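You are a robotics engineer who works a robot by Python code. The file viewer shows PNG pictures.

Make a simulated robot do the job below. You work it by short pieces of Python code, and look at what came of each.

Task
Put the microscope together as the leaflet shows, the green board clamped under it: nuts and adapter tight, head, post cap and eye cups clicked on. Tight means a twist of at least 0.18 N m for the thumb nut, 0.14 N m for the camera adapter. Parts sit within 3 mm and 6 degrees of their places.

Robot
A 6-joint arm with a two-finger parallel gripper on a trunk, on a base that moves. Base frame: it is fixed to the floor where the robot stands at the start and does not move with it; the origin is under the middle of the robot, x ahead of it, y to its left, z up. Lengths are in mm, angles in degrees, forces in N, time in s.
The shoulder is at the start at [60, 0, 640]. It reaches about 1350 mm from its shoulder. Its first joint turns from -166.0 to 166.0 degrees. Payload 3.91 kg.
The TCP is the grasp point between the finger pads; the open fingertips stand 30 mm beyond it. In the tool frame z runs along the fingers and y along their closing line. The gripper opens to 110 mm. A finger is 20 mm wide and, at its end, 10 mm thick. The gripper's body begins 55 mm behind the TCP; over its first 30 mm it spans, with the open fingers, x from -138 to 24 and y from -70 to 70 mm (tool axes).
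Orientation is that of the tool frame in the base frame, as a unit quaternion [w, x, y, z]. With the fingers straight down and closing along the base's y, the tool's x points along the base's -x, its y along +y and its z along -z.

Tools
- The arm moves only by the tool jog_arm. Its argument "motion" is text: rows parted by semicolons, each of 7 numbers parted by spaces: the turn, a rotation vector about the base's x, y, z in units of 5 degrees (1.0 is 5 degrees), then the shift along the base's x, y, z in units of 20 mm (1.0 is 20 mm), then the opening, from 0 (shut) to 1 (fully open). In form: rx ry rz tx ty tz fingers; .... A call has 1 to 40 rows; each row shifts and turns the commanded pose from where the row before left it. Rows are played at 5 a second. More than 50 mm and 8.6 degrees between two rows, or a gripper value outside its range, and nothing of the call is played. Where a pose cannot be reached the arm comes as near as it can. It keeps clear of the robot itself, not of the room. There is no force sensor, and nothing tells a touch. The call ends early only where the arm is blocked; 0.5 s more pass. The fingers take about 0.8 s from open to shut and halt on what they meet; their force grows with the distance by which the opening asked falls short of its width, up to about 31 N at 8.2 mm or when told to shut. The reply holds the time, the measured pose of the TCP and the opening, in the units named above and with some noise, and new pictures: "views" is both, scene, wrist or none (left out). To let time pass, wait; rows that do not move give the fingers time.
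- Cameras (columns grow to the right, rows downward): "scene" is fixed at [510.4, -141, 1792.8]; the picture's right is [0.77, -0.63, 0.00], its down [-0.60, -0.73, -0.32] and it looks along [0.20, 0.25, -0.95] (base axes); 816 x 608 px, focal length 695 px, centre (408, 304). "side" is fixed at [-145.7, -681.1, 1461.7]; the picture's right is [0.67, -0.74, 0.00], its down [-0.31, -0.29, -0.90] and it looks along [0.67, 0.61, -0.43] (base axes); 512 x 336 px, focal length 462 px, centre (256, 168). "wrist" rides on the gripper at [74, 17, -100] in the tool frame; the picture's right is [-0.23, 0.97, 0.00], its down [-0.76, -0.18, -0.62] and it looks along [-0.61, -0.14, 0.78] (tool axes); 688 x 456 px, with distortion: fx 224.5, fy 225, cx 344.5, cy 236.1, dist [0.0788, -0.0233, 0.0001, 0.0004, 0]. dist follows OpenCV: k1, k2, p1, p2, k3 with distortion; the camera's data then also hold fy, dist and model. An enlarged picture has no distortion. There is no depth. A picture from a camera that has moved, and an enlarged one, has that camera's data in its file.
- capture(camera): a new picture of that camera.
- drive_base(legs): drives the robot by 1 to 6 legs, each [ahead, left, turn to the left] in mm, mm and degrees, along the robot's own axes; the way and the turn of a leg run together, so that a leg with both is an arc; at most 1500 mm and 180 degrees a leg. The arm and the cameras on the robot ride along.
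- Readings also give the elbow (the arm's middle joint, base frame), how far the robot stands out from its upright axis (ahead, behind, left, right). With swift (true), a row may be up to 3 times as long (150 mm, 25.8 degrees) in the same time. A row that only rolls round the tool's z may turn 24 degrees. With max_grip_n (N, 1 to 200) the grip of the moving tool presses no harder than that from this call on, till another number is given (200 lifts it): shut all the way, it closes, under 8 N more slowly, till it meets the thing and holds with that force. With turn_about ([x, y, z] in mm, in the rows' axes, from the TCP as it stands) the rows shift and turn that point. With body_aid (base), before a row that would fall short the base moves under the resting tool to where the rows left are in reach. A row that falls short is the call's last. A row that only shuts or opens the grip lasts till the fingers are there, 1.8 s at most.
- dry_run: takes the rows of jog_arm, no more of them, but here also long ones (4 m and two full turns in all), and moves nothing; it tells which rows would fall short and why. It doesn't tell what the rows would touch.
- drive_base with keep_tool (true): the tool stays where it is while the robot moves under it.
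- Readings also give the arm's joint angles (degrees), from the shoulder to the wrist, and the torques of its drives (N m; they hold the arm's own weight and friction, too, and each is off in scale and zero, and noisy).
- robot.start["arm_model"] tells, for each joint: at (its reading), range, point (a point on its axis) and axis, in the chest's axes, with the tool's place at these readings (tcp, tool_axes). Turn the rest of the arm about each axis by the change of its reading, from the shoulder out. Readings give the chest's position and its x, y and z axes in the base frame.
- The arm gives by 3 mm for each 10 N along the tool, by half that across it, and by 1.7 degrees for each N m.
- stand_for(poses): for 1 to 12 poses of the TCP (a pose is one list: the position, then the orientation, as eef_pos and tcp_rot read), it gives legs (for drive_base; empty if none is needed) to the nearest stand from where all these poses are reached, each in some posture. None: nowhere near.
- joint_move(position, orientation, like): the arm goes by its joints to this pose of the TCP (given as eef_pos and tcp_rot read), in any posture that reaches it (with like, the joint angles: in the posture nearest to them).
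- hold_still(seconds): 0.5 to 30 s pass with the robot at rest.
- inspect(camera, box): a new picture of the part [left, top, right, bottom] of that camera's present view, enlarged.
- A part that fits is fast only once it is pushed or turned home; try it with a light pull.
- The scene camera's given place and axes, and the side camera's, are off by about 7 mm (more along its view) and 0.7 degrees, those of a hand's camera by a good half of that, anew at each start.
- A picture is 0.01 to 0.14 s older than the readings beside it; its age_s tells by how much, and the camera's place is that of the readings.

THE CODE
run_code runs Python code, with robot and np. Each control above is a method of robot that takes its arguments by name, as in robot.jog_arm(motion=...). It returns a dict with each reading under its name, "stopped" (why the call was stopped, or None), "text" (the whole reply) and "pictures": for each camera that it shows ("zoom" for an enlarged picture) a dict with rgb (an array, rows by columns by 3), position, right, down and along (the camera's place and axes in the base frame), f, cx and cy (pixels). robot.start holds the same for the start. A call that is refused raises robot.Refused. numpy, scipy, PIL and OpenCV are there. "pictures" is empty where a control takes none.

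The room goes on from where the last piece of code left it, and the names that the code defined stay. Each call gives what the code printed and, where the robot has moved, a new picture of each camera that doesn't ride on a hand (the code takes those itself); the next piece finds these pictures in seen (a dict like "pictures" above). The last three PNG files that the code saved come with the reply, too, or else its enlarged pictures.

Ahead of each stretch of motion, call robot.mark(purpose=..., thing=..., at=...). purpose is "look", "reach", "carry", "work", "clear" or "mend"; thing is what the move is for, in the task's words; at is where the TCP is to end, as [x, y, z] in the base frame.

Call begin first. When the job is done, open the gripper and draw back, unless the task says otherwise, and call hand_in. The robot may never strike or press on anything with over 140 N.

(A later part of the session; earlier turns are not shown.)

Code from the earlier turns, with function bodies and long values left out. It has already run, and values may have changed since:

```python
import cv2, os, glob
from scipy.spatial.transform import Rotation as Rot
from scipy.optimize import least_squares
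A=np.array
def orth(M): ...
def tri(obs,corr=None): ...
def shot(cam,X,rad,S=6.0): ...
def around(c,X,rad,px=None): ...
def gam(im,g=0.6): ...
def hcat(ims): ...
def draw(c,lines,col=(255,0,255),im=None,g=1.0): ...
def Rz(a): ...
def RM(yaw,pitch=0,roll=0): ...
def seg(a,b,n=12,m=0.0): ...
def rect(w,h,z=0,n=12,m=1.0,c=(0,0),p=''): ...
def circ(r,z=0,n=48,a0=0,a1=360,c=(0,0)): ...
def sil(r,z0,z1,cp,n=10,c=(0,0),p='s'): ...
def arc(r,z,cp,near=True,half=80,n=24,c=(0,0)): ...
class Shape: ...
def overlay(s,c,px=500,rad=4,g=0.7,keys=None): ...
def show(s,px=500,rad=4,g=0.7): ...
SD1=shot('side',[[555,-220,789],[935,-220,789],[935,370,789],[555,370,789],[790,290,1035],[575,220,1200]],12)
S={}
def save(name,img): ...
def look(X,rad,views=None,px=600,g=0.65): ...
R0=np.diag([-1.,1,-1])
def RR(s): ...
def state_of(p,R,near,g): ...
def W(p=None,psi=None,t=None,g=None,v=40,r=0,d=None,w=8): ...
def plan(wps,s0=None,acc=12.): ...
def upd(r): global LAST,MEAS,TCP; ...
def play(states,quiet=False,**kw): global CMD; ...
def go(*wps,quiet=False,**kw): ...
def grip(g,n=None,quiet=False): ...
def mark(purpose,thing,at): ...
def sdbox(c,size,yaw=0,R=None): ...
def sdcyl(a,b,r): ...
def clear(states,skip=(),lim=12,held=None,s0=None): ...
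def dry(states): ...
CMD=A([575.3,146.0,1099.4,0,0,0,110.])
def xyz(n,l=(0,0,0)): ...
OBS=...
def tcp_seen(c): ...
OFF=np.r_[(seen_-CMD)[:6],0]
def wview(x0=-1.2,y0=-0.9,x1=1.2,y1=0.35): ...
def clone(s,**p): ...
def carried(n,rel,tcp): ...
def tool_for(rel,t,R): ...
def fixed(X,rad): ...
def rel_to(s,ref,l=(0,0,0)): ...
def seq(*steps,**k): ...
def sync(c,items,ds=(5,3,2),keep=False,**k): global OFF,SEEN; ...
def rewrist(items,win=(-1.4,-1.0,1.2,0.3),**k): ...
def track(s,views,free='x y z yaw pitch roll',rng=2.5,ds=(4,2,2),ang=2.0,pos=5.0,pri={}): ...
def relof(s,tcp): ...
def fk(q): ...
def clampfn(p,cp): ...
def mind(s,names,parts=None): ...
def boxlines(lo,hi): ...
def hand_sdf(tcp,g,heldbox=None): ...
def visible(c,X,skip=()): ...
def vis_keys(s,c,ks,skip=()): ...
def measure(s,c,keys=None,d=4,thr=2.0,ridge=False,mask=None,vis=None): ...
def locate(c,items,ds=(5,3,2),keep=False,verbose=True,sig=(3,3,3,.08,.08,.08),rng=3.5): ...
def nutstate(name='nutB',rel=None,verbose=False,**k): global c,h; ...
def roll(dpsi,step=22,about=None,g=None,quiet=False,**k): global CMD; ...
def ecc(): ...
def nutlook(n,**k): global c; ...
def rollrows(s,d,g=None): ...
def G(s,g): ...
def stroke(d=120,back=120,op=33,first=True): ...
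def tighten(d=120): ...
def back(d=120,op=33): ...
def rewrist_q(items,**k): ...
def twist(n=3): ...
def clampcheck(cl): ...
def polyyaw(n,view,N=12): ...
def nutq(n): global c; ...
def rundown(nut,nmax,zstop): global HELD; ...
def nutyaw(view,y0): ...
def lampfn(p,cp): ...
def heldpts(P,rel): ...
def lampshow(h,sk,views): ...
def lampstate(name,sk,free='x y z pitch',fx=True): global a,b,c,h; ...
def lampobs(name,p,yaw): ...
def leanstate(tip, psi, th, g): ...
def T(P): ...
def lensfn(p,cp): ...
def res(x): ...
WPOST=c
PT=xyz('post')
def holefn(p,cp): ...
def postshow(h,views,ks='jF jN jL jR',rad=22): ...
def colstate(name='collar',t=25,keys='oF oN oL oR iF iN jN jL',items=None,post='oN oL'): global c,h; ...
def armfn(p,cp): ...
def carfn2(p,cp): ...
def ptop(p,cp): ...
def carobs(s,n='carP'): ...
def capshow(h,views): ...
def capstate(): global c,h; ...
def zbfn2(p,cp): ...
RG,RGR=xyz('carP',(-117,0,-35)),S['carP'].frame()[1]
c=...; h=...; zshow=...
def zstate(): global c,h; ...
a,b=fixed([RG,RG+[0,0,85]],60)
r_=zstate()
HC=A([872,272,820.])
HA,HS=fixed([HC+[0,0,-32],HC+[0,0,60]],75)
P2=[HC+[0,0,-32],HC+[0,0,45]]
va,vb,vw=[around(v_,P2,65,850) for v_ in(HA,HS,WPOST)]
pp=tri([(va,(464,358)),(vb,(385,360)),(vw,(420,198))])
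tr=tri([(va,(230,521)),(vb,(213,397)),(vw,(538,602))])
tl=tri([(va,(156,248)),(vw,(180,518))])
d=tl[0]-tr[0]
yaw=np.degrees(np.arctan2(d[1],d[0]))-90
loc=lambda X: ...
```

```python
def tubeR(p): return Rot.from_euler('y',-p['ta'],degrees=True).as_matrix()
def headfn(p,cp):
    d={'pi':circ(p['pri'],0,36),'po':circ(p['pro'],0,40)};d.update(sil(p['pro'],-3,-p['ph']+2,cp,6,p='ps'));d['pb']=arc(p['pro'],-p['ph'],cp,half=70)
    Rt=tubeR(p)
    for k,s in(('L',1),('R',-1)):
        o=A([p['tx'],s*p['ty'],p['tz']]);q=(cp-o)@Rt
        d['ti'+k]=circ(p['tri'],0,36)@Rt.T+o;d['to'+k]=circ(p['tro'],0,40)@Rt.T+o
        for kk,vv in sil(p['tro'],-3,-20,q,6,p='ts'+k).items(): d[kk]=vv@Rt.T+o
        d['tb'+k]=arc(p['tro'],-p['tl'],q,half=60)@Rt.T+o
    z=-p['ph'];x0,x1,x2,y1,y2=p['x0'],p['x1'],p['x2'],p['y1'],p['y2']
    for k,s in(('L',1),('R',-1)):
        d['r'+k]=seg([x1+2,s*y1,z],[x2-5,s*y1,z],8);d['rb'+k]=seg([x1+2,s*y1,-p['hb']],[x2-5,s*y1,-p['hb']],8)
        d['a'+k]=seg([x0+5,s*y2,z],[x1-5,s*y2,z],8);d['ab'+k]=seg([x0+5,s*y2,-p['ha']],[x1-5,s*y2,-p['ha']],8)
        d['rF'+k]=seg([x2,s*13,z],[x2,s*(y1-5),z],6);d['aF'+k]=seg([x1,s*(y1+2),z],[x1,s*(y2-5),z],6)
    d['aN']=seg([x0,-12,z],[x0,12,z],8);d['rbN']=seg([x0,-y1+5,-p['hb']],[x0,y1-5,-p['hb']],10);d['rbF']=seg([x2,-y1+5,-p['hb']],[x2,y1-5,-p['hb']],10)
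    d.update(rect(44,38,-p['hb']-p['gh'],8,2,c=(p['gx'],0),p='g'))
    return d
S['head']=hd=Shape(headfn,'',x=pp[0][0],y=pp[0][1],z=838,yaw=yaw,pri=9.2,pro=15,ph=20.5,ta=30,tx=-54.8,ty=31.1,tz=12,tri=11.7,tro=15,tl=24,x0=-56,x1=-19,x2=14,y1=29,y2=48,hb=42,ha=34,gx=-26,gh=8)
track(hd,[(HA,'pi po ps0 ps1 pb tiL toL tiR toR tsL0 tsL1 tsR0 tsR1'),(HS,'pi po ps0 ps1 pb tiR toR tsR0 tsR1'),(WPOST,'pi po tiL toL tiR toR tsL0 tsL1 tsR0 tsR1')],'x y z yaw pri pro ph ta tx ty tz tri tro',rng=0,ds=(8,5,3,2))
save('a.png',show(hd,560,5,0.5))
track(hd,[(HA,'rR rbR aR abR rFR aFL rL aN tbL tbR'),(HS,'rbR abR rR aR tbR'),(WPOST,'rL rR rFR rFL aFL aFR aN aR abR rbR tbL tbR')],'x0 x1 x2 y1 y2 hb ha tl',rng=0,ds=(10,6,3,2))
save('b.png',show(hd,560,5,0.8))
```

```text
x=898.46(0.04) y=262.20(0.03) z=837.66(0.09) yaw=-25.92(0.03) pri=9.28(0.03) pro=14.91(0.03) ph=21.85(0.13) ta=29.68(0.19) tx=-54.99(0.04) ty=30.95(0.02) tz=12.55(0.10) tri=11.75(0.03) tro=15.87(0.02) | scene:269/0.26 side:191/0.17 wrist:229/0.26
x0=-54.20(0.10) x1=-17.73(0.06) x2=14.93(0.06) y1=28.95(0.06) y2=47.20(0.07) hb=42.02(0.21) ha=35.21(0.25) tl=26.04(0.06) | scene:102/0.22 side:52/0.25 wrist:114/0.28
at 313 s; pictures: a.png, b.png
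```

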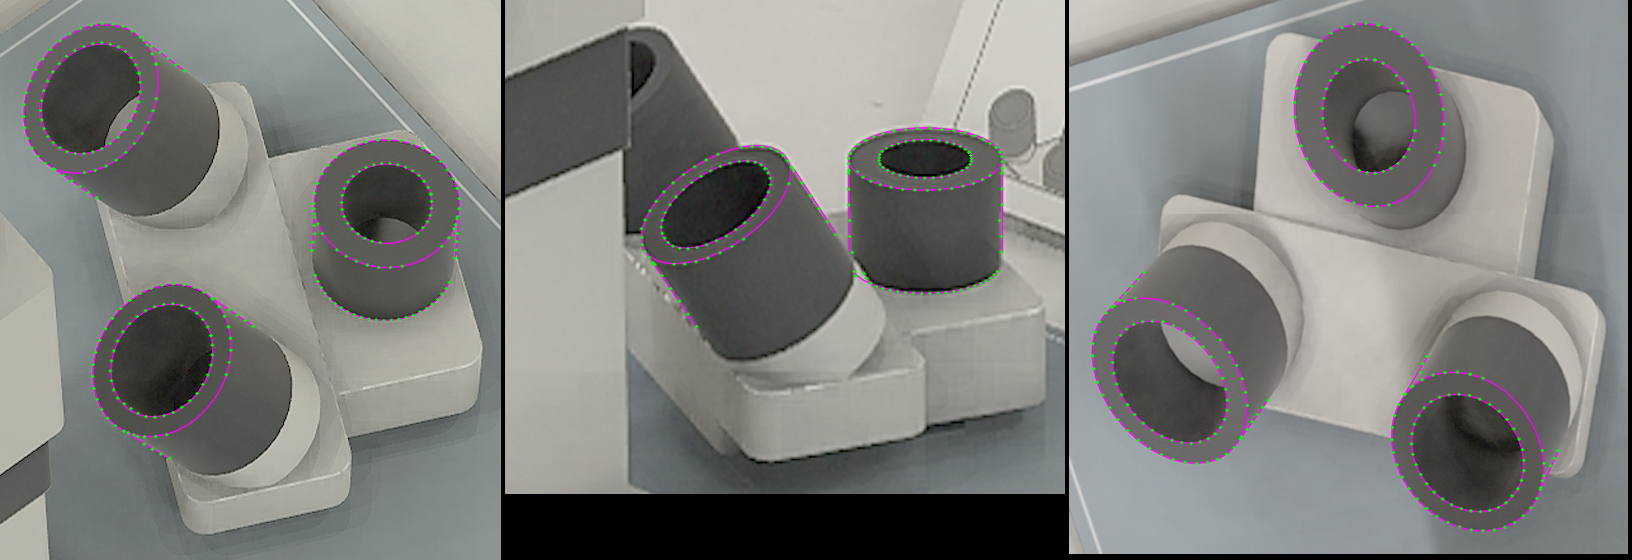

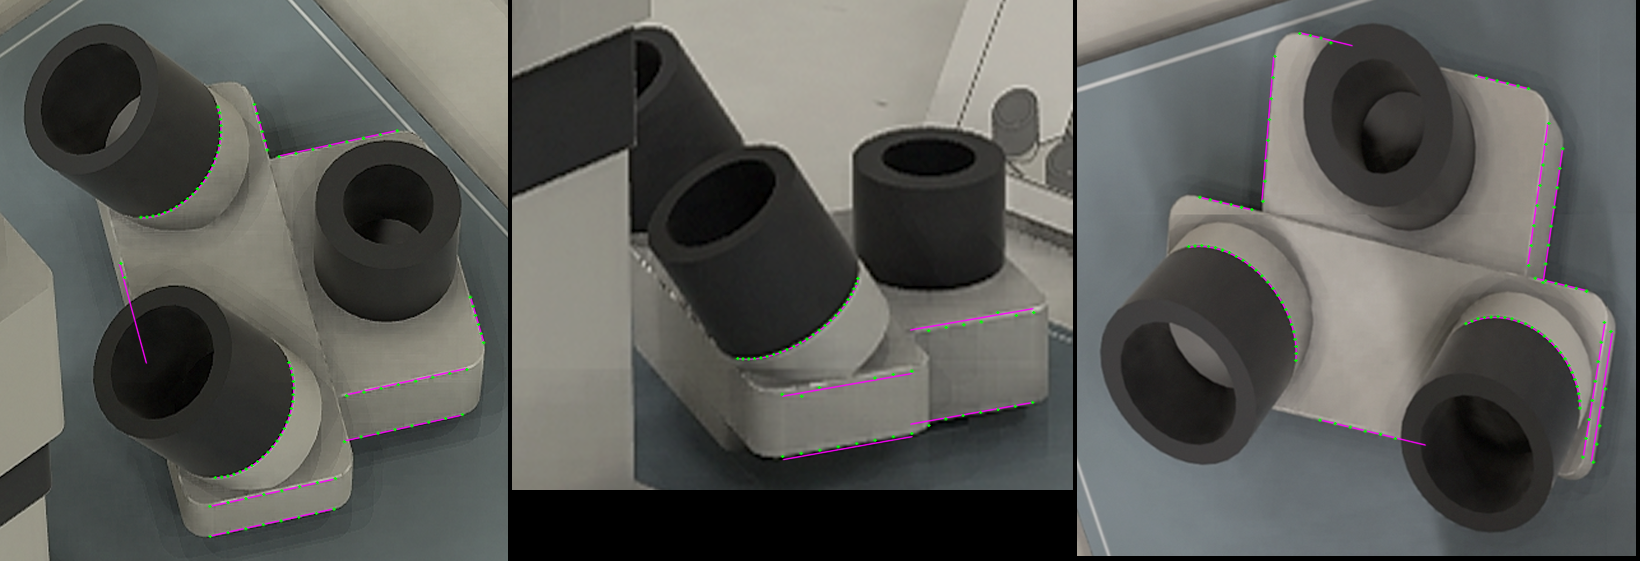

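```python
AM=robot.start['arm_model'];CHp=A(LAST['chest position'],float);CHR=orth(A(LAST['chest axes'],float).T)
def fk(q):
    R=np.eye(3);t=np.zeros(3);Fs=[]
    for i in range(7):
        ax=A(AM['axis'][i],float)
        if np.linalg.norm(ax)>0:
            ax/=np.linalg.norm(ax);p=A(AM['point'][i],float);Ri=Rot.from_rotvec(ax*np.radians(q[i]-AM['at'][i])).as_matrix()
            t=t+R@(p-Ri@p);R=R@Ri
        Fs.append((CHp+CHR@t,CHR@R))
    t,R=Fs[-1];return Fs,t+R@A(AM['tcp']),R@orth(A(AM['tool_axes']).T)
q_now=A(LAST['joint angles'],float);Fs,tp_,tR_=fk(q_now);print(tp_,SEEN[:3],LAST['elbow']);DFK=SEEN[:3]-tp_
def ik(s,q0=None):
    q=(q_now if q0 is None else q0).copy();Rt=RR(s);ii=[0,1,3,4,5,6]
    def f(x):
        q[ii]=x;_,p,R=fk(q);return np.r_[p+DFK-s[:3],np.degrees(Rot.from_matrix(R@Rt.T).as_rotvec())*3]
    r=least_squares(f,q[ii]);f(r.x);return q
def armframes(q):
    Fs,_,_=fk(q);t,R=Fs[4];w=t+R@A(AM['point'][5])+DFK;u=R@A(AM['axis'][4]);u/=np.linalg.norm(u);v=R@A(AM['axis'][5]);v-=u*(v@u);v/=np.linalg.norm(v)
    return w,np.stack([u,v,np.cross(u,v)],1)
w_,RA=armframes(q_now);print(w_,RA.round(2))
FA=shot('scene',[w_,w_-RA[:,0]*330,SEEN[:3]],90,S=3.0);FS=shot('side',[w_,w_-RA[:,0]*330,SEEN[:3]],90,S=5.0)
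def armlines():
    L=[]
    for s_ in(70,100,150,200,250): L.append(w_-RA[:,0]*s_+circ(40,0,40)[:,[2,0,1]]@RA.T)
    for y in(-45,45): L.append(w_+circ(45,y,40)[:,[0,2,1]]@RA.T)
    L.append(A([w_,w_-RA[:,0]*330]));return L
save('a.png',draw(FA,armlines(),g=0.8));save('b.png',draw(FS,armlines(),g=0.8))
```

```text
[658.0319798  262.34932731 983.45993341] [659.87879808 263.43449739 979.97476152] [154.6, 39.9, 1226.0]
[ 657.08292779  263.12767992 1184.95703428] [[ 0.9  -0.4   0.14]
 [ 0.4   0.91  0.06]
 [-0.15 -0.    0.99]]
at 313 s; pictures: a.png, b.png
```

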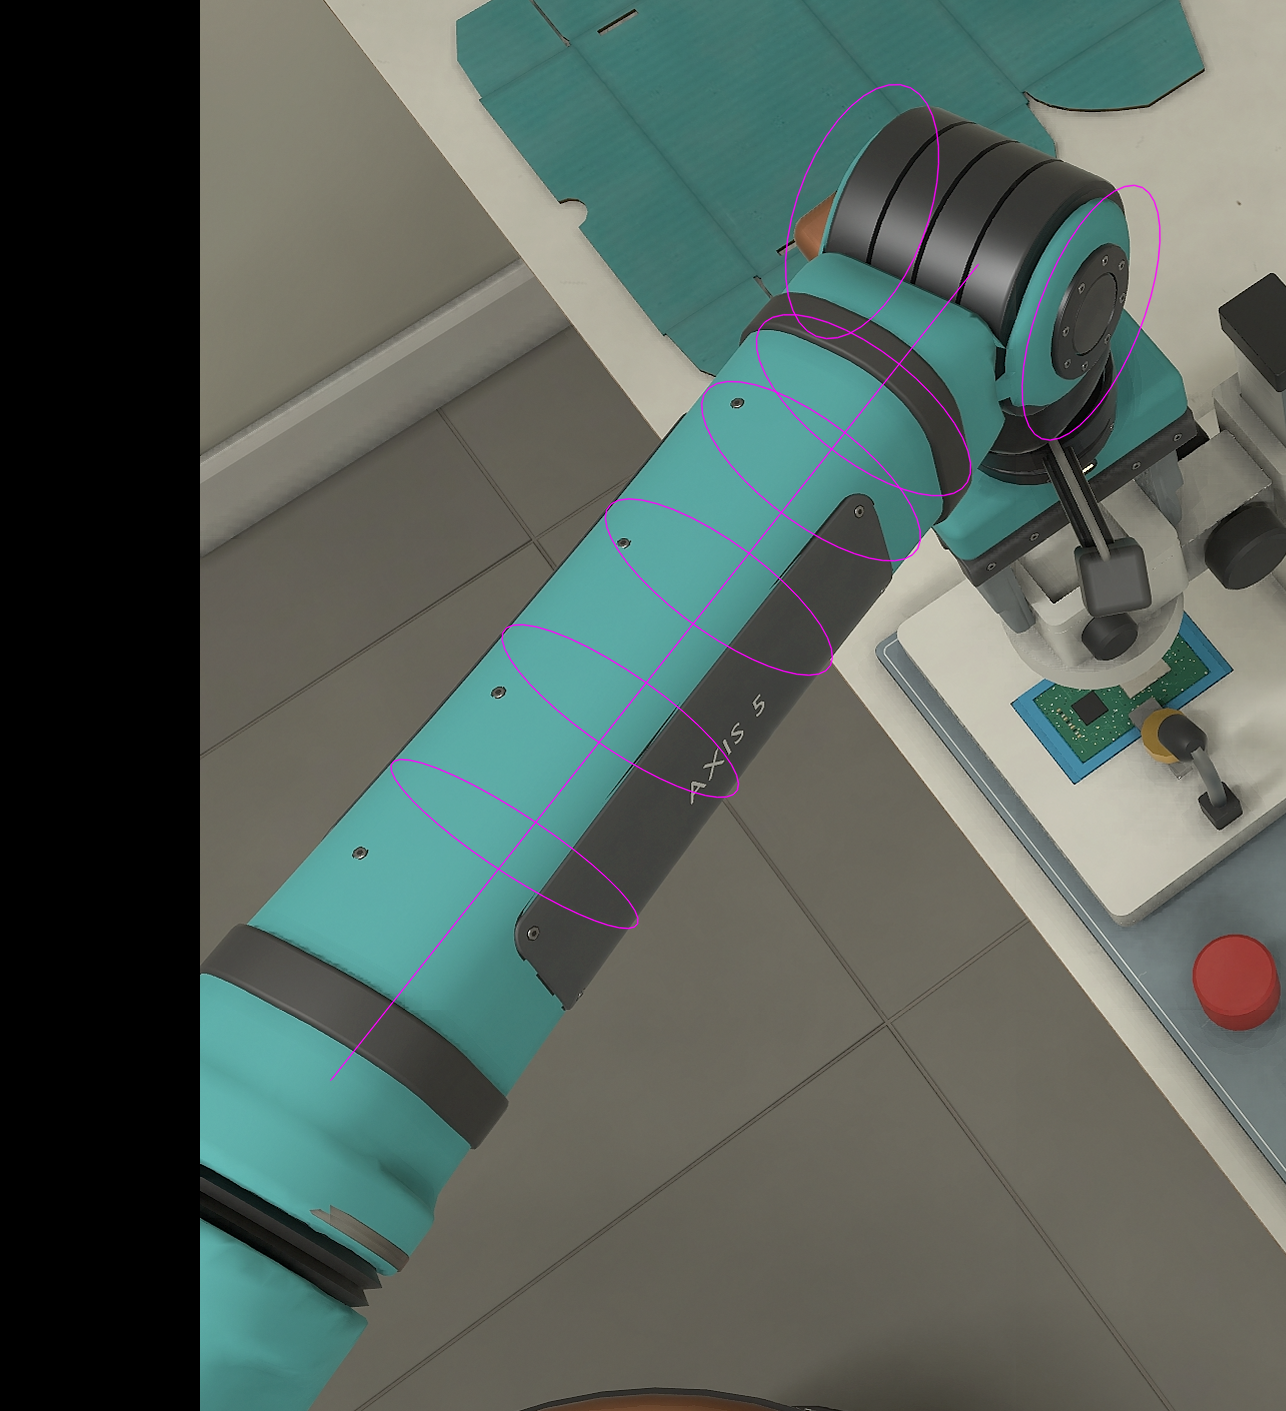

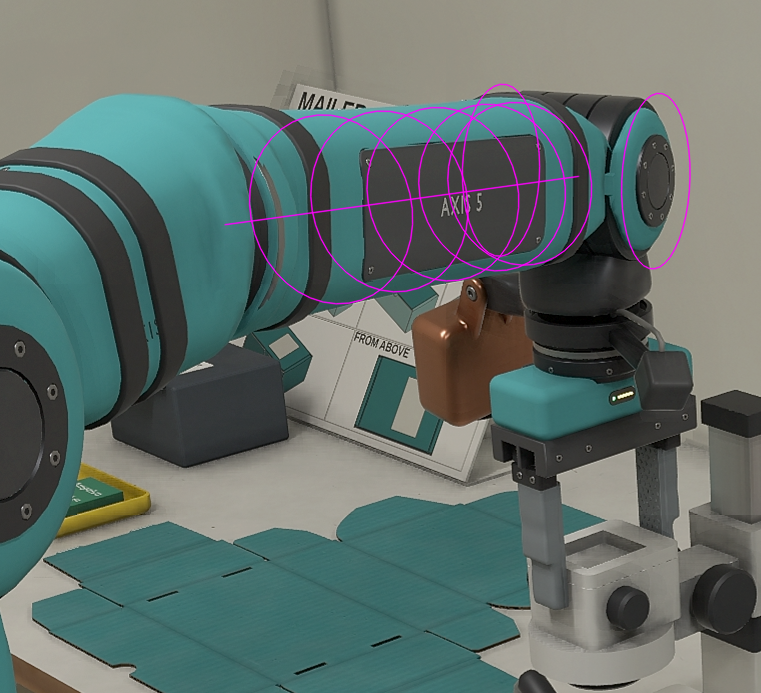

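```python
def armpts(s,q0=None):
    q=ik(s,q0);w,R=armframes(q)
    P=[w-R[:,0]*d+circ(43 if 55<d<80 else 41,0,48)[:,[2,0,1]]@R.T for d in np.arange(30,330,6)]+[w+circ(r,y,36)[:,[0,2,1]]@R.T for y,r in[(y,40) for y in np.arange(-36,37,9)]+[(-44,30),(44,30)]]
    return np.concatenate(P),q
def armclear(s,names=('capP','post','carP.s','leaflet')):
    P,q=armpts(s);return {n:round(float(OBS[n](P).min()),1) for n in names},q.round(0)
HY=hd.p['yaw']
def hloc(l): return xyz('head',l)
def tiltstate(tip,psi,az,th,g):
    """hand leaning by th toward the azimuth az"""
    R=Rot.from_rotvec(np.radians(th)*A([-np.sin(np.radians(az)),np.cos(np.radians(az)),0])).as_matrix()@Rz(psi)@R0
    return state_of(A(tip)-R[:,2]*30,R,psi,g)
def rep(name,s):
    print(name,s.round(1),*armclear(s));clear(s,skip=('head',),lim=20)
rep('A',tiltstate(hloc((-20,0,-29)),HY+90,0,0,82))
rep('A-',tiltstate(hloc((-20,0,-29)),HY-90,0,0,82))
for th in(0,10,15,20,25):
    rep('B%d'%th,tiltstate(hloc((-5,0,-34)),HY,HY,th,70))
for th in(0,10,15,20):
    rep('C%d'%th,tiltstate(hloc((0,0,-16)),HY+90,HY-90,th,42))
```

```text
A [880.5 270.9 838.7  64.1   0.    0.   82. ] {'capP': -2.5, 'post': 0.6, 'carP.s': 57.7, 'leaflet': 169.4} [-18.  28.   0.  77.   0.  75. -46.]
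clearance: all >20
A- [ 880.5  270.9  838.7 -115.9    0.     0.    82. ] {'capP': -2.5, 'post': 0.7, 'carP.s': 57.7, 'leaflet': 169.4} [ -18.   28.    0.   77.    0.   75. -226.]
clearance: all >20
B0 [894.  264.4 833.7 -25.9   0.    0.   70. ] {'capP': -2.8, 'post': 0.9, 'carP.s': 56.2, 'leaflet': 155.3} [-18.  29.   0.  75.   0.  75.  43.]
clearance: copper-leaflet 4.2@[894, 264, 834, -26], fing-mat 15.8@[894, 264, 834, -26]
B10 [898.7 262.1 833.2 -25.9   4.4   9.   70. ] {'capP': 7.6, 'post': 13.0, 'carP.s': 62.4, 'leaflet': 121.2} [-16.  32.   0.  70.   7.  85.  41.]
clearance: copper-leaflet -2.7@[899, 262, 833, -26], fing-mat 14.0@[899, 262, 833, -26]
B15 [900.9 261.  832.6 -25.9   6.6  13.5  70. ] {'capP': 13.9, 'post': 19.6, 'carP.s': 63.4, 'leaflet': 103.2} [-15.  34.   0.  68.  10.  89.  40.]
clearance: copper-leaflet -2.9@[901, 261, 833, -26], fing-mat 13.2@[901, 261, 833, -26]
B20 [903.2 259.9 831.8 -25.9   8.7  18.   70. ] {'capP': 20.5, 'post': 26.1, 'carP.s': 63.5, 'leaflet': 84.6} [-14.  36.   0.  65.  13.  94.  39.]
clearance: copper-leaflet -2.9@[903, 260, 832, -26], fing-mat 12.4@[903, 260, 832, -26]
B25 [905.4 258.8 830.8 -25.9  10.9  22.5  70. ] {'capP': 27.5, 'post': 32.5, 'carP.s': 63.4, 'leaflet': 65.7} [-13.  38.   0.  63.  16.  98.  39.]
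clearance: copper-leaflet -2.9@[905, 259, 831, -26], fing-mat 11.5@[905, 259, 831, -26]
C0 [898.5 262.2 851.7  64.1   0.    0.   42. ] {'capP': 9.7, 'post': 15.1, 'carP.s': 72.1, 'leaflet': 160.5} [-17.  29.   0.  73.   0.  77. -47.]
clearance: all >20
C10 [896.2 257.5 851.2  64.1   9.   -4.4  42. ] {'capP': 14.9, 'post': 20.8, 'carP.s': 69.2, 'leaflet': 173.3} [-15.  27.   0.  78.   8.  69. -51.]
clearance: all >20
C15 [895.1 255.2 850.6  64.1  13.5  -6.6  42. ] {'capP': 21.5, 'post': 27.3, 'carP.s': 69.8, 'leaflet': 178.2} [-14.  25.   0.  80.  13.  65. -54.]
clearance: all >20
C20 [894.  253.  849.8  64.1  18.   -8.7  42. ] {'capP': 30.3, 'post': 35.6, 'carP.s': 69.0, 'leaflet': 182.3} [-13.  24.   0.  83.  18.  61. -58.]
clearance: all >20
at 313 s; pictures: none, as the robot has not moved
```

```python
hd.p.update(x0=-55,x1=-18.5,y2=47.6,ha=34.6,gx=-25,pa=20)
def headobs(s,n):
    t,R=s.frame();P=lambda l:t+R@A(l,float);Rt=tubeR(s.p)
    OBS[n+'.box']=sdbox(P((-20,0,-36)),[70,58,28],R=R);OBS[n+'.bar']=sdbox(P((-36.7,0,-27.3)),[36.5,96,14.6],R=R);OBS[n+'.port']=sdcyl(P((0,0,-22)),P((0,0,0)),15)
    for k,sg in(('L',1),('R',-1)):
        o=A([-55,sg*31,12.55]);OBS[n+'.t'+k]=sdcyl(P(o),P(o-Rt[:,2]*38),16)
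def zbobs(s,n='zbP'):
    t,R=s.frame();OBS[n+'.b']=sdbox(t+R@A([5,0,-23]),[70,58,46],R=R);OBS[n+'.k']=sdcyl(t+R@A([0,-42,-24]),t+R@A([0,42,-24]),12);OBS[n+'.l']=sdcyl(t+R@A([0,0,-78]),t+R@A([0,0,-46]),28)
OBS.pop('head');headobs(hd,'head');zbobs(S['zbP']);HELD=None
gH=tiltstate(hloc((0,0,-14.8)),HY+90,HY-90,14,41);print(gH,armclear(gH));clear(gH,lim=15)
ax=-RR(gH)[:,2]
s0=G(CMD,84)+[0,0,0.8,0,0,0,0]
wp=[W(d=(0,0,60),t=(0,0),v=25,r=25),W((760,215,1115),psi=80,t=gH[4:6]*0.5,g=55,v=40,r=55),W(gH[:3]+ax*60+[0,0,130],psi=gH[3],t=gH[4:6],g=42,v=40,r=50),W(gH[:3]+ax*45,v=28,r=15),W(gH[:3]+ax*24,v=14)]
st=plan(wp,s0);clear(st,lim=30,s0=s0);print(len(st),[min(armclear(s)[0].values()) for s in st[-7:]]);dry(st)
```

```text
[895.28997916 255.67353776 851.96596102  64.08481785  12.59218806  -6.11856191  41.        ] ({'capP': 20.9, 'post': 26.8, 'carP.s': 70.5, 'leaflet': 177.9}, array([-15.,  26.,   0.,  80.,  12.,  66., -54.]))
clearance: fing-head.bar 2.8@[895, 256, 852, 64], fing-head.box 4.8@[895, 256, 852, 64], fing-head.tR 4.8@[895, 256, 852, 64], fing-head.port 5.5@[895, 256, 852, 64], fing-head.tL 7.1@[895, 256, 852, 64]
clearance: fing-zbP.b 6.6@[659, 263, 984, 89], fing-head.tR 7.5@[893, 250, 875, 64], fing-carP.k 9.8@[659, 263, 984, 89], fing-carP.a 10.4@[659, 263, 984, 89], fing-head.port 10.9@[893, 250, 875, 64], fing-capP 13.4@[701, 243, 1071, 85], fing-head.tL 17.7@[893, 250, 875, 64], fing-post 18.6@[701, 243, 1071, 85], fing-zbP.k 25.7@[659, 263, 984, 89], fing-head.bar 26.1@[893, 250, 875, 64], fing-carP.r 26.7@[659, 263, 984, 89], fing-head.box 28.1@[893, 250, 875, 64], body-carP.s 28.2@[892, 249, 882, 64], fing-zbP.l 28.5@[659, 263, 984, 89]
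17 [141.3, 118.9, 97.2, 76.2, 56.8, 43.7, 36.8]
every row is in reach
at 313 s; pictures: scene, side
```

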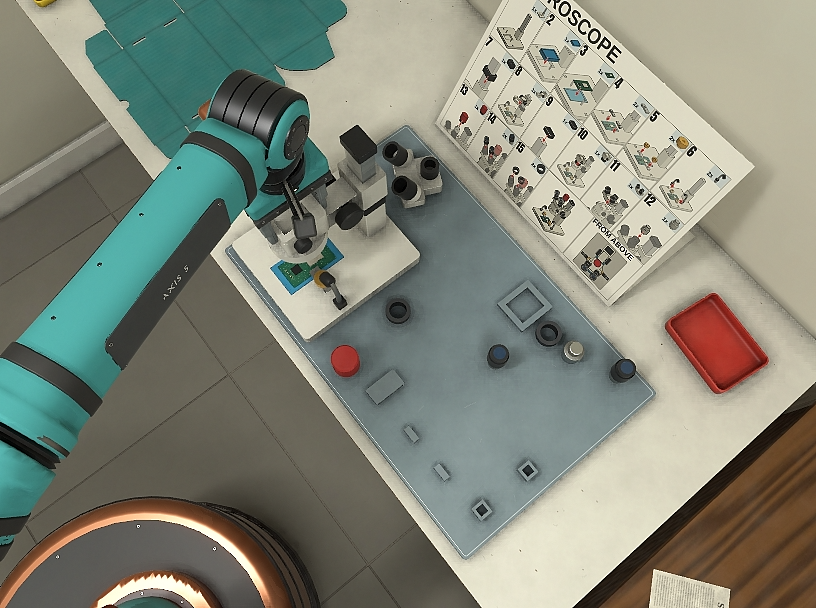

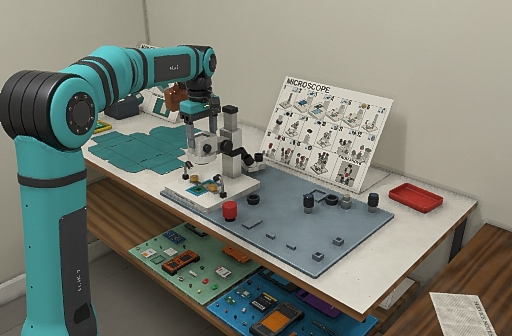

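```python
mark('clear','zoom body',CMD[:3]+[0,0,85]);play([s0],quiet=True);go(W(d=(0,0,85),t=(0,0),v=28))
c=rewrist({'stand':'bN bF bL bR pN pF pR rF rN rL rR','capP':'oF oN oL oR bR','collarP':'bR','cupA':'i'});WZ2=c
a,b=fixed([RG-[0,0,30],RG+[120,0,60]],60)
z_=S['zbP'];track(z_,[(c,'iF iN iL iR oL oF oN bR jL'),(b,'iF iN iL iR bN bR')],'x y z yaw pitch roll',rng=1.5);print(rel_to(z_,S['stand']))
track(S['carP'],[(c,'oR oF oN aR aL bR'),(b,'oR oN bR')],'x y z yaw pitch',rng=0,pri=dict(pitch=0.2));zbobs(z_)
save('a.png',show(z_,650,12,0.9))
wp=[W((760,205,1125),psi=80,t=gH[4:6]*0.5,g=55,v=40,r=55),W(gH[:3]+[0,0,190],psi=gH[3],t=gH[4:6],g=42,v=40,r=50),W(gH[:3]+[0.5,-0.5,55],v=28,r=15),W(gH[:3]+[0.5,-0.5,25],v=14)]
st=plan(wp);clear(st,lim=30);print(len(st),[min(armclear(s)[0].values()) for s in st[-5:]])
```

```text
t=315.0 meas [660.5, 263.5, 1063.6, 89.03, -0.08, 0.41, 84.1] err [1.06, 0.13, -0.59, 0.06, -0.08, 0.41] tq [0.3, -31.9, -0.78, -21.41, 0.23, -0.2, -0.15] j6 -65.3 
view k [ 0.17  1.22 -0.87 -0.05  0.02 -0.07] sd [0.2  0.11 0.11] stand:81/0.15 capP:42/0.30 collarP:7/0.79
seen [ 658.81  263.07 1063.91   89.1    -0.16    0.21   84.1 ] seen-meas [-1.69 -0.43  0.31  0.07 -0.08 -0.2 ] seen-cmd [-0.63 -0.3  -0.27  0.13 -0.16  0.21]
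x=654.60(0.03) y=264.57(0.05) z=972.78(0.08) yaw=-0.89(0.10) pitch=-0.66(0.21) roll=-0.35(0.14) | wrist:70/0.21 side:51/0.17
[ -1.1   -0.01 164.77   0.11  -0.66  -0.35]
x=772.08(0.10) y=262.55(0.05) z=963.08(0.13) yaw=-0.94(0.07) pitch=-0.63(0.15) | wrist:49/0.10 side:28/0.10
clearance: fing-head.port 10.8@[896, 255, 877, 64], fing-head.tR 12.4@[896, 255, 877, 64], fing-head.tL 14.4@[896, 255, 877, 64], fing-capP 21.5@[836, 233, 1078, 71], fing-post 26.6@[836, 233, 1078, 71], fing-head.bar 27.8@[896, 255, 877, 64], fing-head.box 29.8@[896, 255, 877, 64]
15 [94.7, 72.5, 54.2, 43.2, 35.9]
at 315 s; pictures: scene, side, a.png
```

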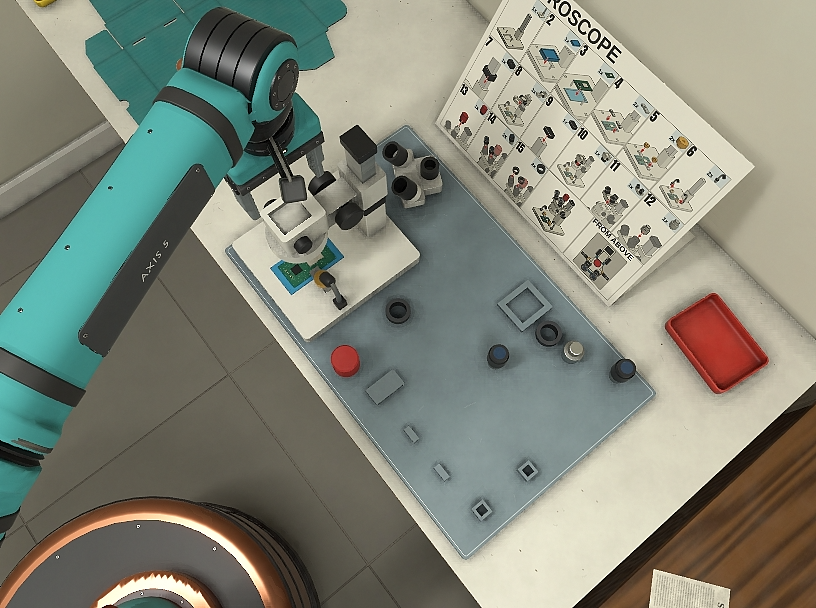

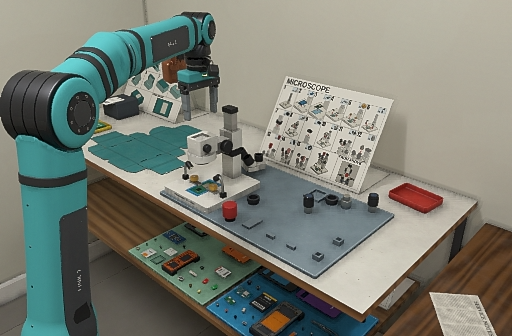

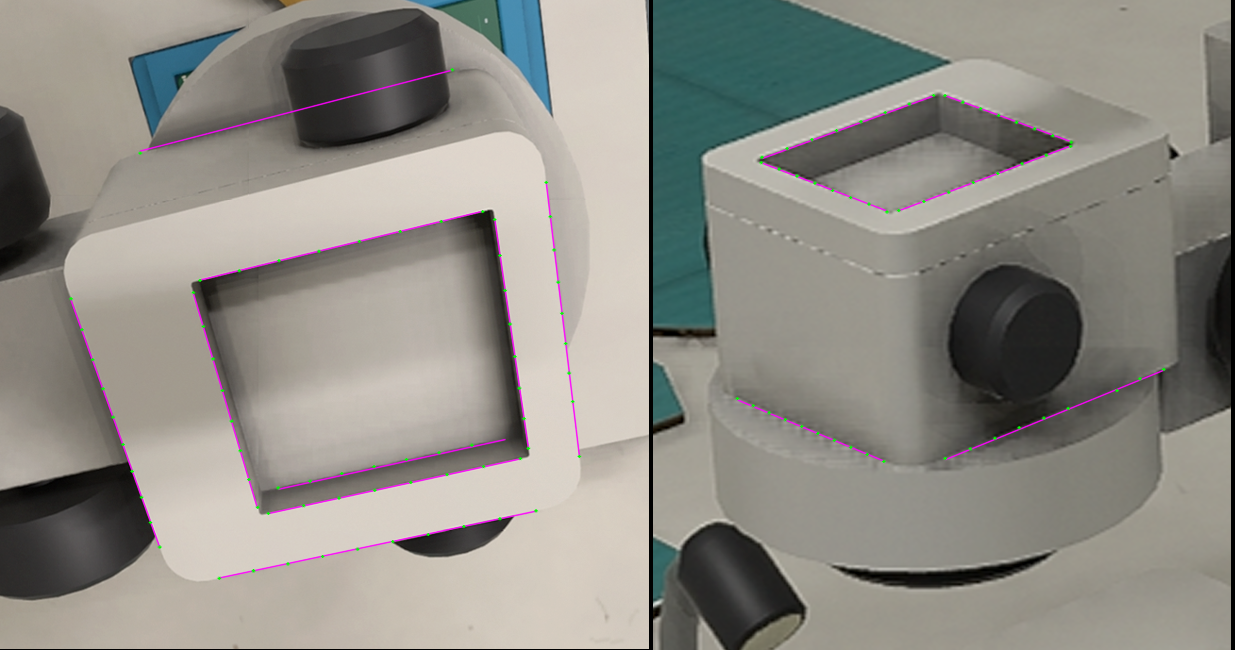

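```python
wp[1]=W(gH[:3]+[0,0,230],psi=gH[3],t=gH[4:6],g=42,v=40,r=50)
st=plan(wp);clear(st,lim=30)
mark('reach','head',gH[:3]);play(st)
c=wview(-1.4,-1.0,1.2,0.3);WH=c
sync(c,{'head':'pi po tiR toR tiL toL rR rbR aR abR','mat':'F L','stand':'bR'})
save('a.png',cv2.resize(gam(c['rgb'],0.8),None,fx=0.4,fy=0.4,interpolation=cv2.INTER_AREA));save('b.png',overlay(hd,c,800,10,0.6,keys='pi po tiR toR tiL toL rR rbR aR abR rFR rFL rL aN'))
b=shot('side',[PT,PT+[130,0,40],PT+[130,0,-200]],80);P_,_=armpts(SEEN);save('c.png',gam(b['rgb'],0.7));print(armclear(SEEN))
```

```text
clearance: fing-head.port 10.8@[896, 255, 877, 64], fing-head.tR 12.4@[896, 255, 877, 64], fing-head.tL 14.4@[896, 255, 877, 64], fing-head.bar 27.8@[896, 255, 877, 64], fing-capP 28.7@[690, 245, 1083, 86], fing-head.box 29.8@[896, 255, 877, 64]
t=318.8 meas [894.7, 253.5, 876.1, 64.15, 12.42, -6.18, 42.0] err [-1.09, -1.67, -0.87, 0.06, -0.17, -0.07] tq [0.47, -51.74, -0.75, -20.77, 0.33, -0.68, -0.08] j6 -53.1 
view k [ 0.59 -0.97 -0.69  0.03  0.04  0.04] sd [0.09 0.09 0.05] head:195/0.25 mat:13/0.54
seen [894.72 253.6  876.37  64.08  12.54  -6.06  42.  ] seen-meas [ 0.02  0.1   0.27 -0.06  0.13  0.12] seen-cmd [-1.07 -1.57 -0.6  -0.   -0.05  0.06]
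({'capP': 36.2, 'post': 42.0, 'carP.s': 91.4, 'leaflet': 190.4}, array([-14.,  25.,   0.,  78.,  11.,  68., -53.]))
at 319 s; pictures: scene, side, a.png, b.png, c.png
```

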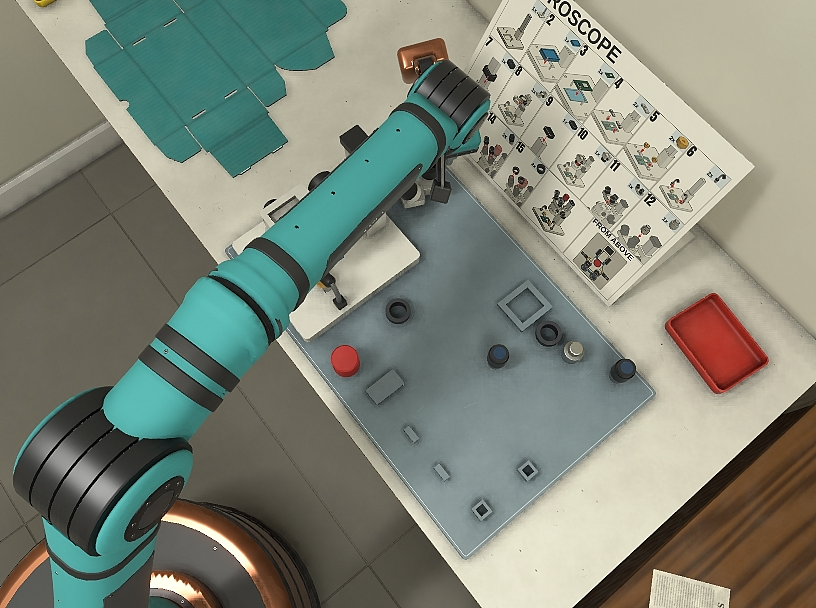

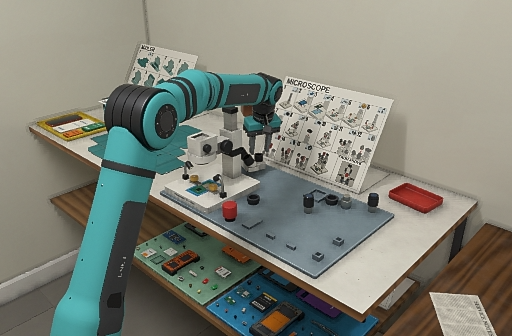

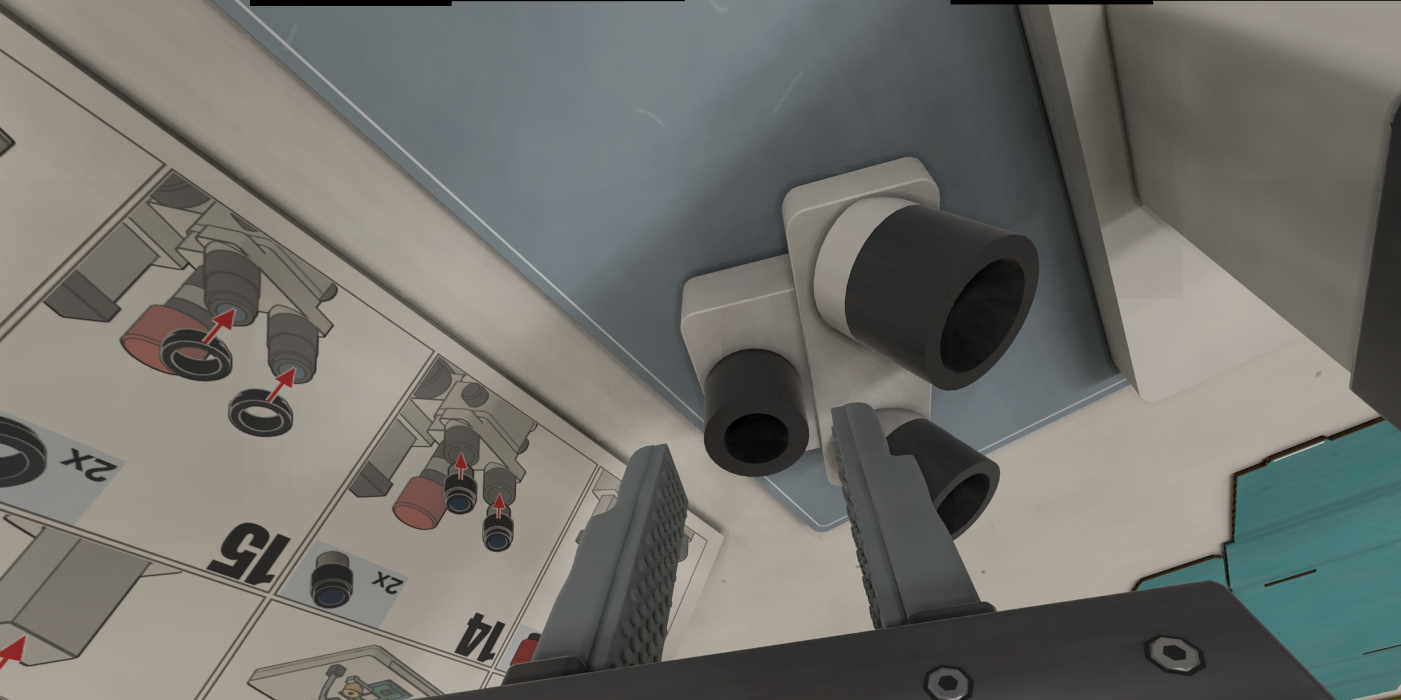

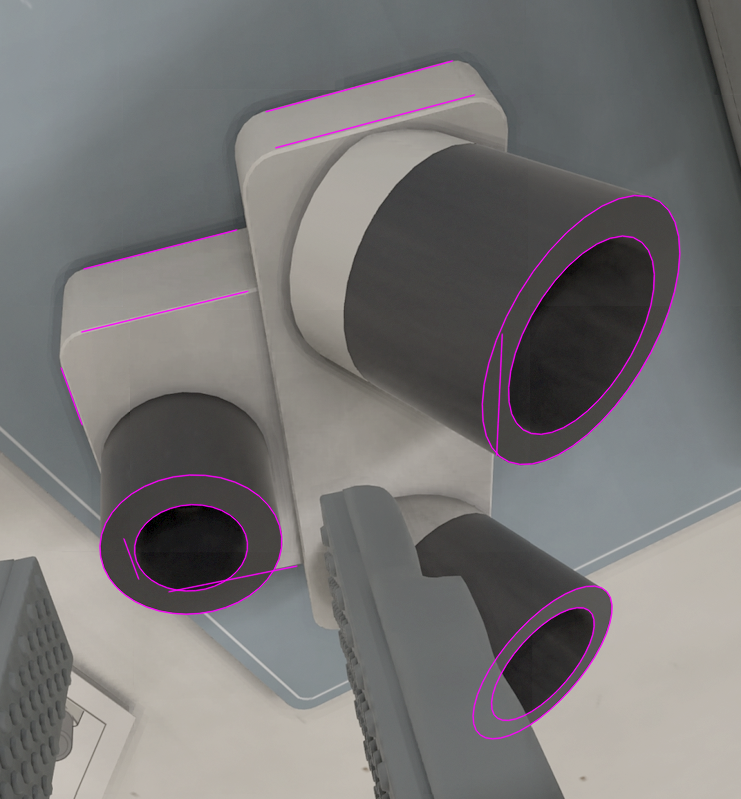

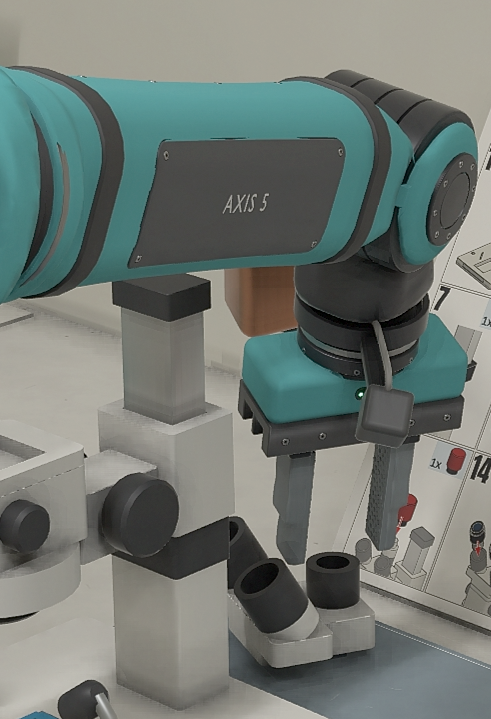

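```python
e=gH-A([-0.6,-0.7,0.1,0,0,0,0])
go(W(e[:3],g=39,v=11));grip(0)
c=wview(-1.4,-1.0,1.2,0.3);HK='pi po tiR toR rR rbR aR abR tbR pb'
sync(c,{'head':HK,'mat':'F L'});REL=relof(hd,c['tcp']);print(REL[0],Rot.from_matrix(REL[1]).as_euler('ZYX',degrees=True),armclear(SEEN)[0])
save('b.png',overlay(hd,c,800,10,0.6,keys=HK))
```

```text
t=319.7 meas [894.4, 256.2, 852.1, 64.15, 12.36, -6.09, 39.2] err [-1.49, -0.17, 0.23, 0.06, -0.23, 0.03] tq [0.75, -52.74, -0.45, -20.7, 0.46, -0.62, -0.14] j6 -53.4 
t=320.3 meas [894.1, 256.2, 852.5, 64.15, 12.26, -6.15, 29.7] err [-1.79, -0.17, 0.63, 0.06, -0.33, -0.03] tq [-1.05, -50.8, -1.16, -19.46, 0.67, -0.35, -0.09] j6 -53.3 
view k [ 0.54  0.27 -0.14 -0.06  0.06  0.06] sd [0.09 0.07 0.04] head:187/0.34 mat:11/0.77
seen [895.13 255.37 852.6   64.04  12.42  -6.04  29.7 ] seen-meas [ 1.03 -0.83  0.1  -0.1   0.16  0.11] seen-cmd [-0.76 -1.    0.73 -0.04 -0.17  0.08]
[-3.8114541  -0.00970448 16.32018806] [-90.03990389  -0.00064177 166.19155491] {'capP': 21.2, 'post': 27.0, 'carP.s': 71.1, 'leaflet': 178.2}
at 320 s; pictures: scene, side, b.png
```

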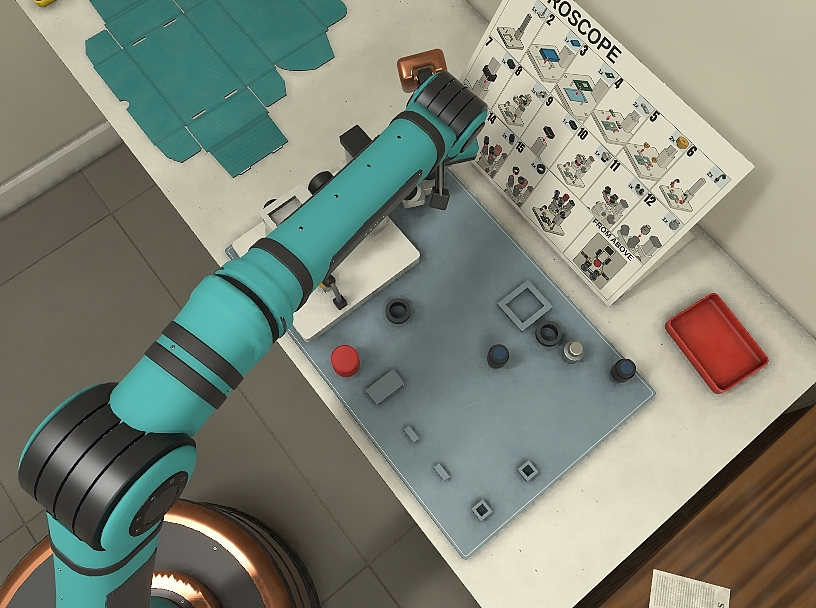

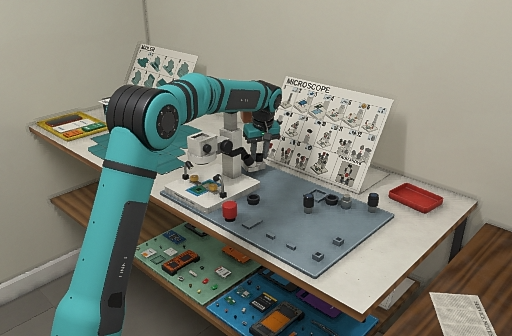

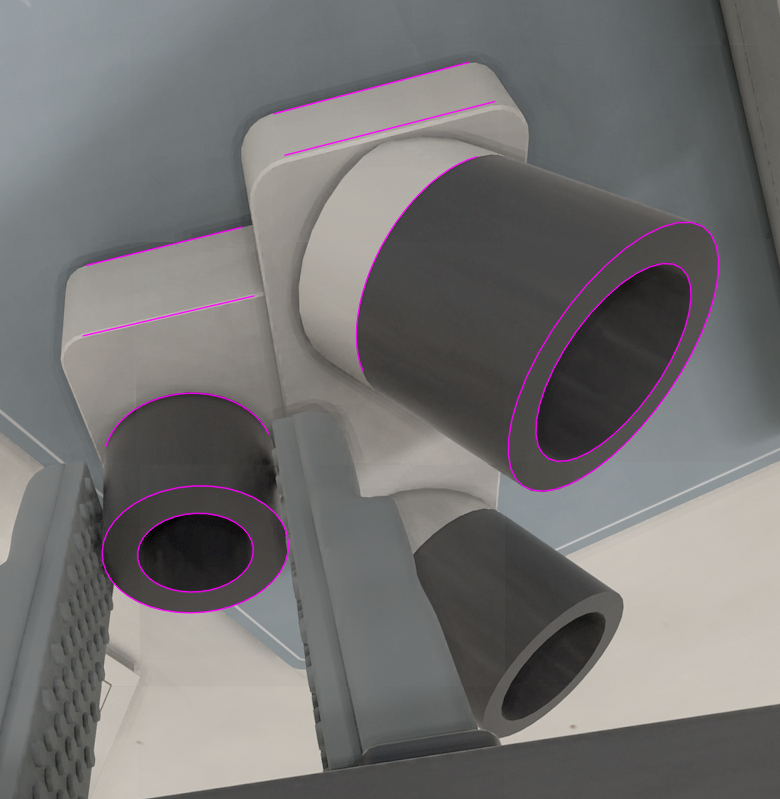

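```python
for k in [k for k in OBS if k.startswith('head.')]: OBS.pop(k)
ZT,ZR=S['zbP'].frame();ZR=RM(-0.92,-0.62,-0.1)
def headtarget(dz): return ZT+ZR@A([-hd.p['gx'],0,42+dz])
e=tool_for(REL,headtarget(0),ZR);print(e)
mark('carry','head',e[:3]);go(W(d=(0,0,45),v=14))
c=wview(-1.4,-1.0,1.2,0.3);c['k']=np.zeros(6);c['tcp']=tcp_seen(c)
h=carried('head',REL,c['tcp']);track(h,[(c,'pi po tiR toR rR rbR abR tbR pb tiL toL')],'x y z yaw pitch roll',rng=1.5,ds=(10,5,3,2));r2=relof(h,c['tcp']);print(r2[0],Rot.from_matrix(r2[1]).as_euler('ZYX',degrees=True))
b=shot('side',[h.frame()[0]+[-30,0,-25]],70);v=around(b,[h.frame()[0]+[-25,0,-25]],60,900);cv=h.curves(b)
save('a.png',hcat([draw(v,[cv[k] for k in'gN gR rbR rbN toR po'.split()],g=0.6),gam(v['rgb'],0.6)]));save('b.png',overlay(h,c,700,10,0.6))
```

```text
[ 678.84860454  256.68472009 1029.99773484   89.11454536   13.69716721   -0.8288051     0.        ]
t=321.6 meas [895.3, 258.7, 897.3, 64.15, 12.2, -6.05, 29.7] err [-0.59, 2.33, 0.43, 0.06, -0.39, 0.07] tq [0.17, -54.81, -0.63, -23.71, 0.74, -0.72, -0.07] j6 -52.2 
x=899.23(0.01) y=264.97(0.03) z=881.86(0.03) yaw=-25.92(0.03) pitch=-0.14(0.03) roll=-0.09(0.03) | wrist:270/0.33
[-3.80327537 -0.00723647 16.33091731] [-90.00781345  -0.00539917 166.22425642]
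at 322 s; pictures: scene, side, a.png, b.png
```

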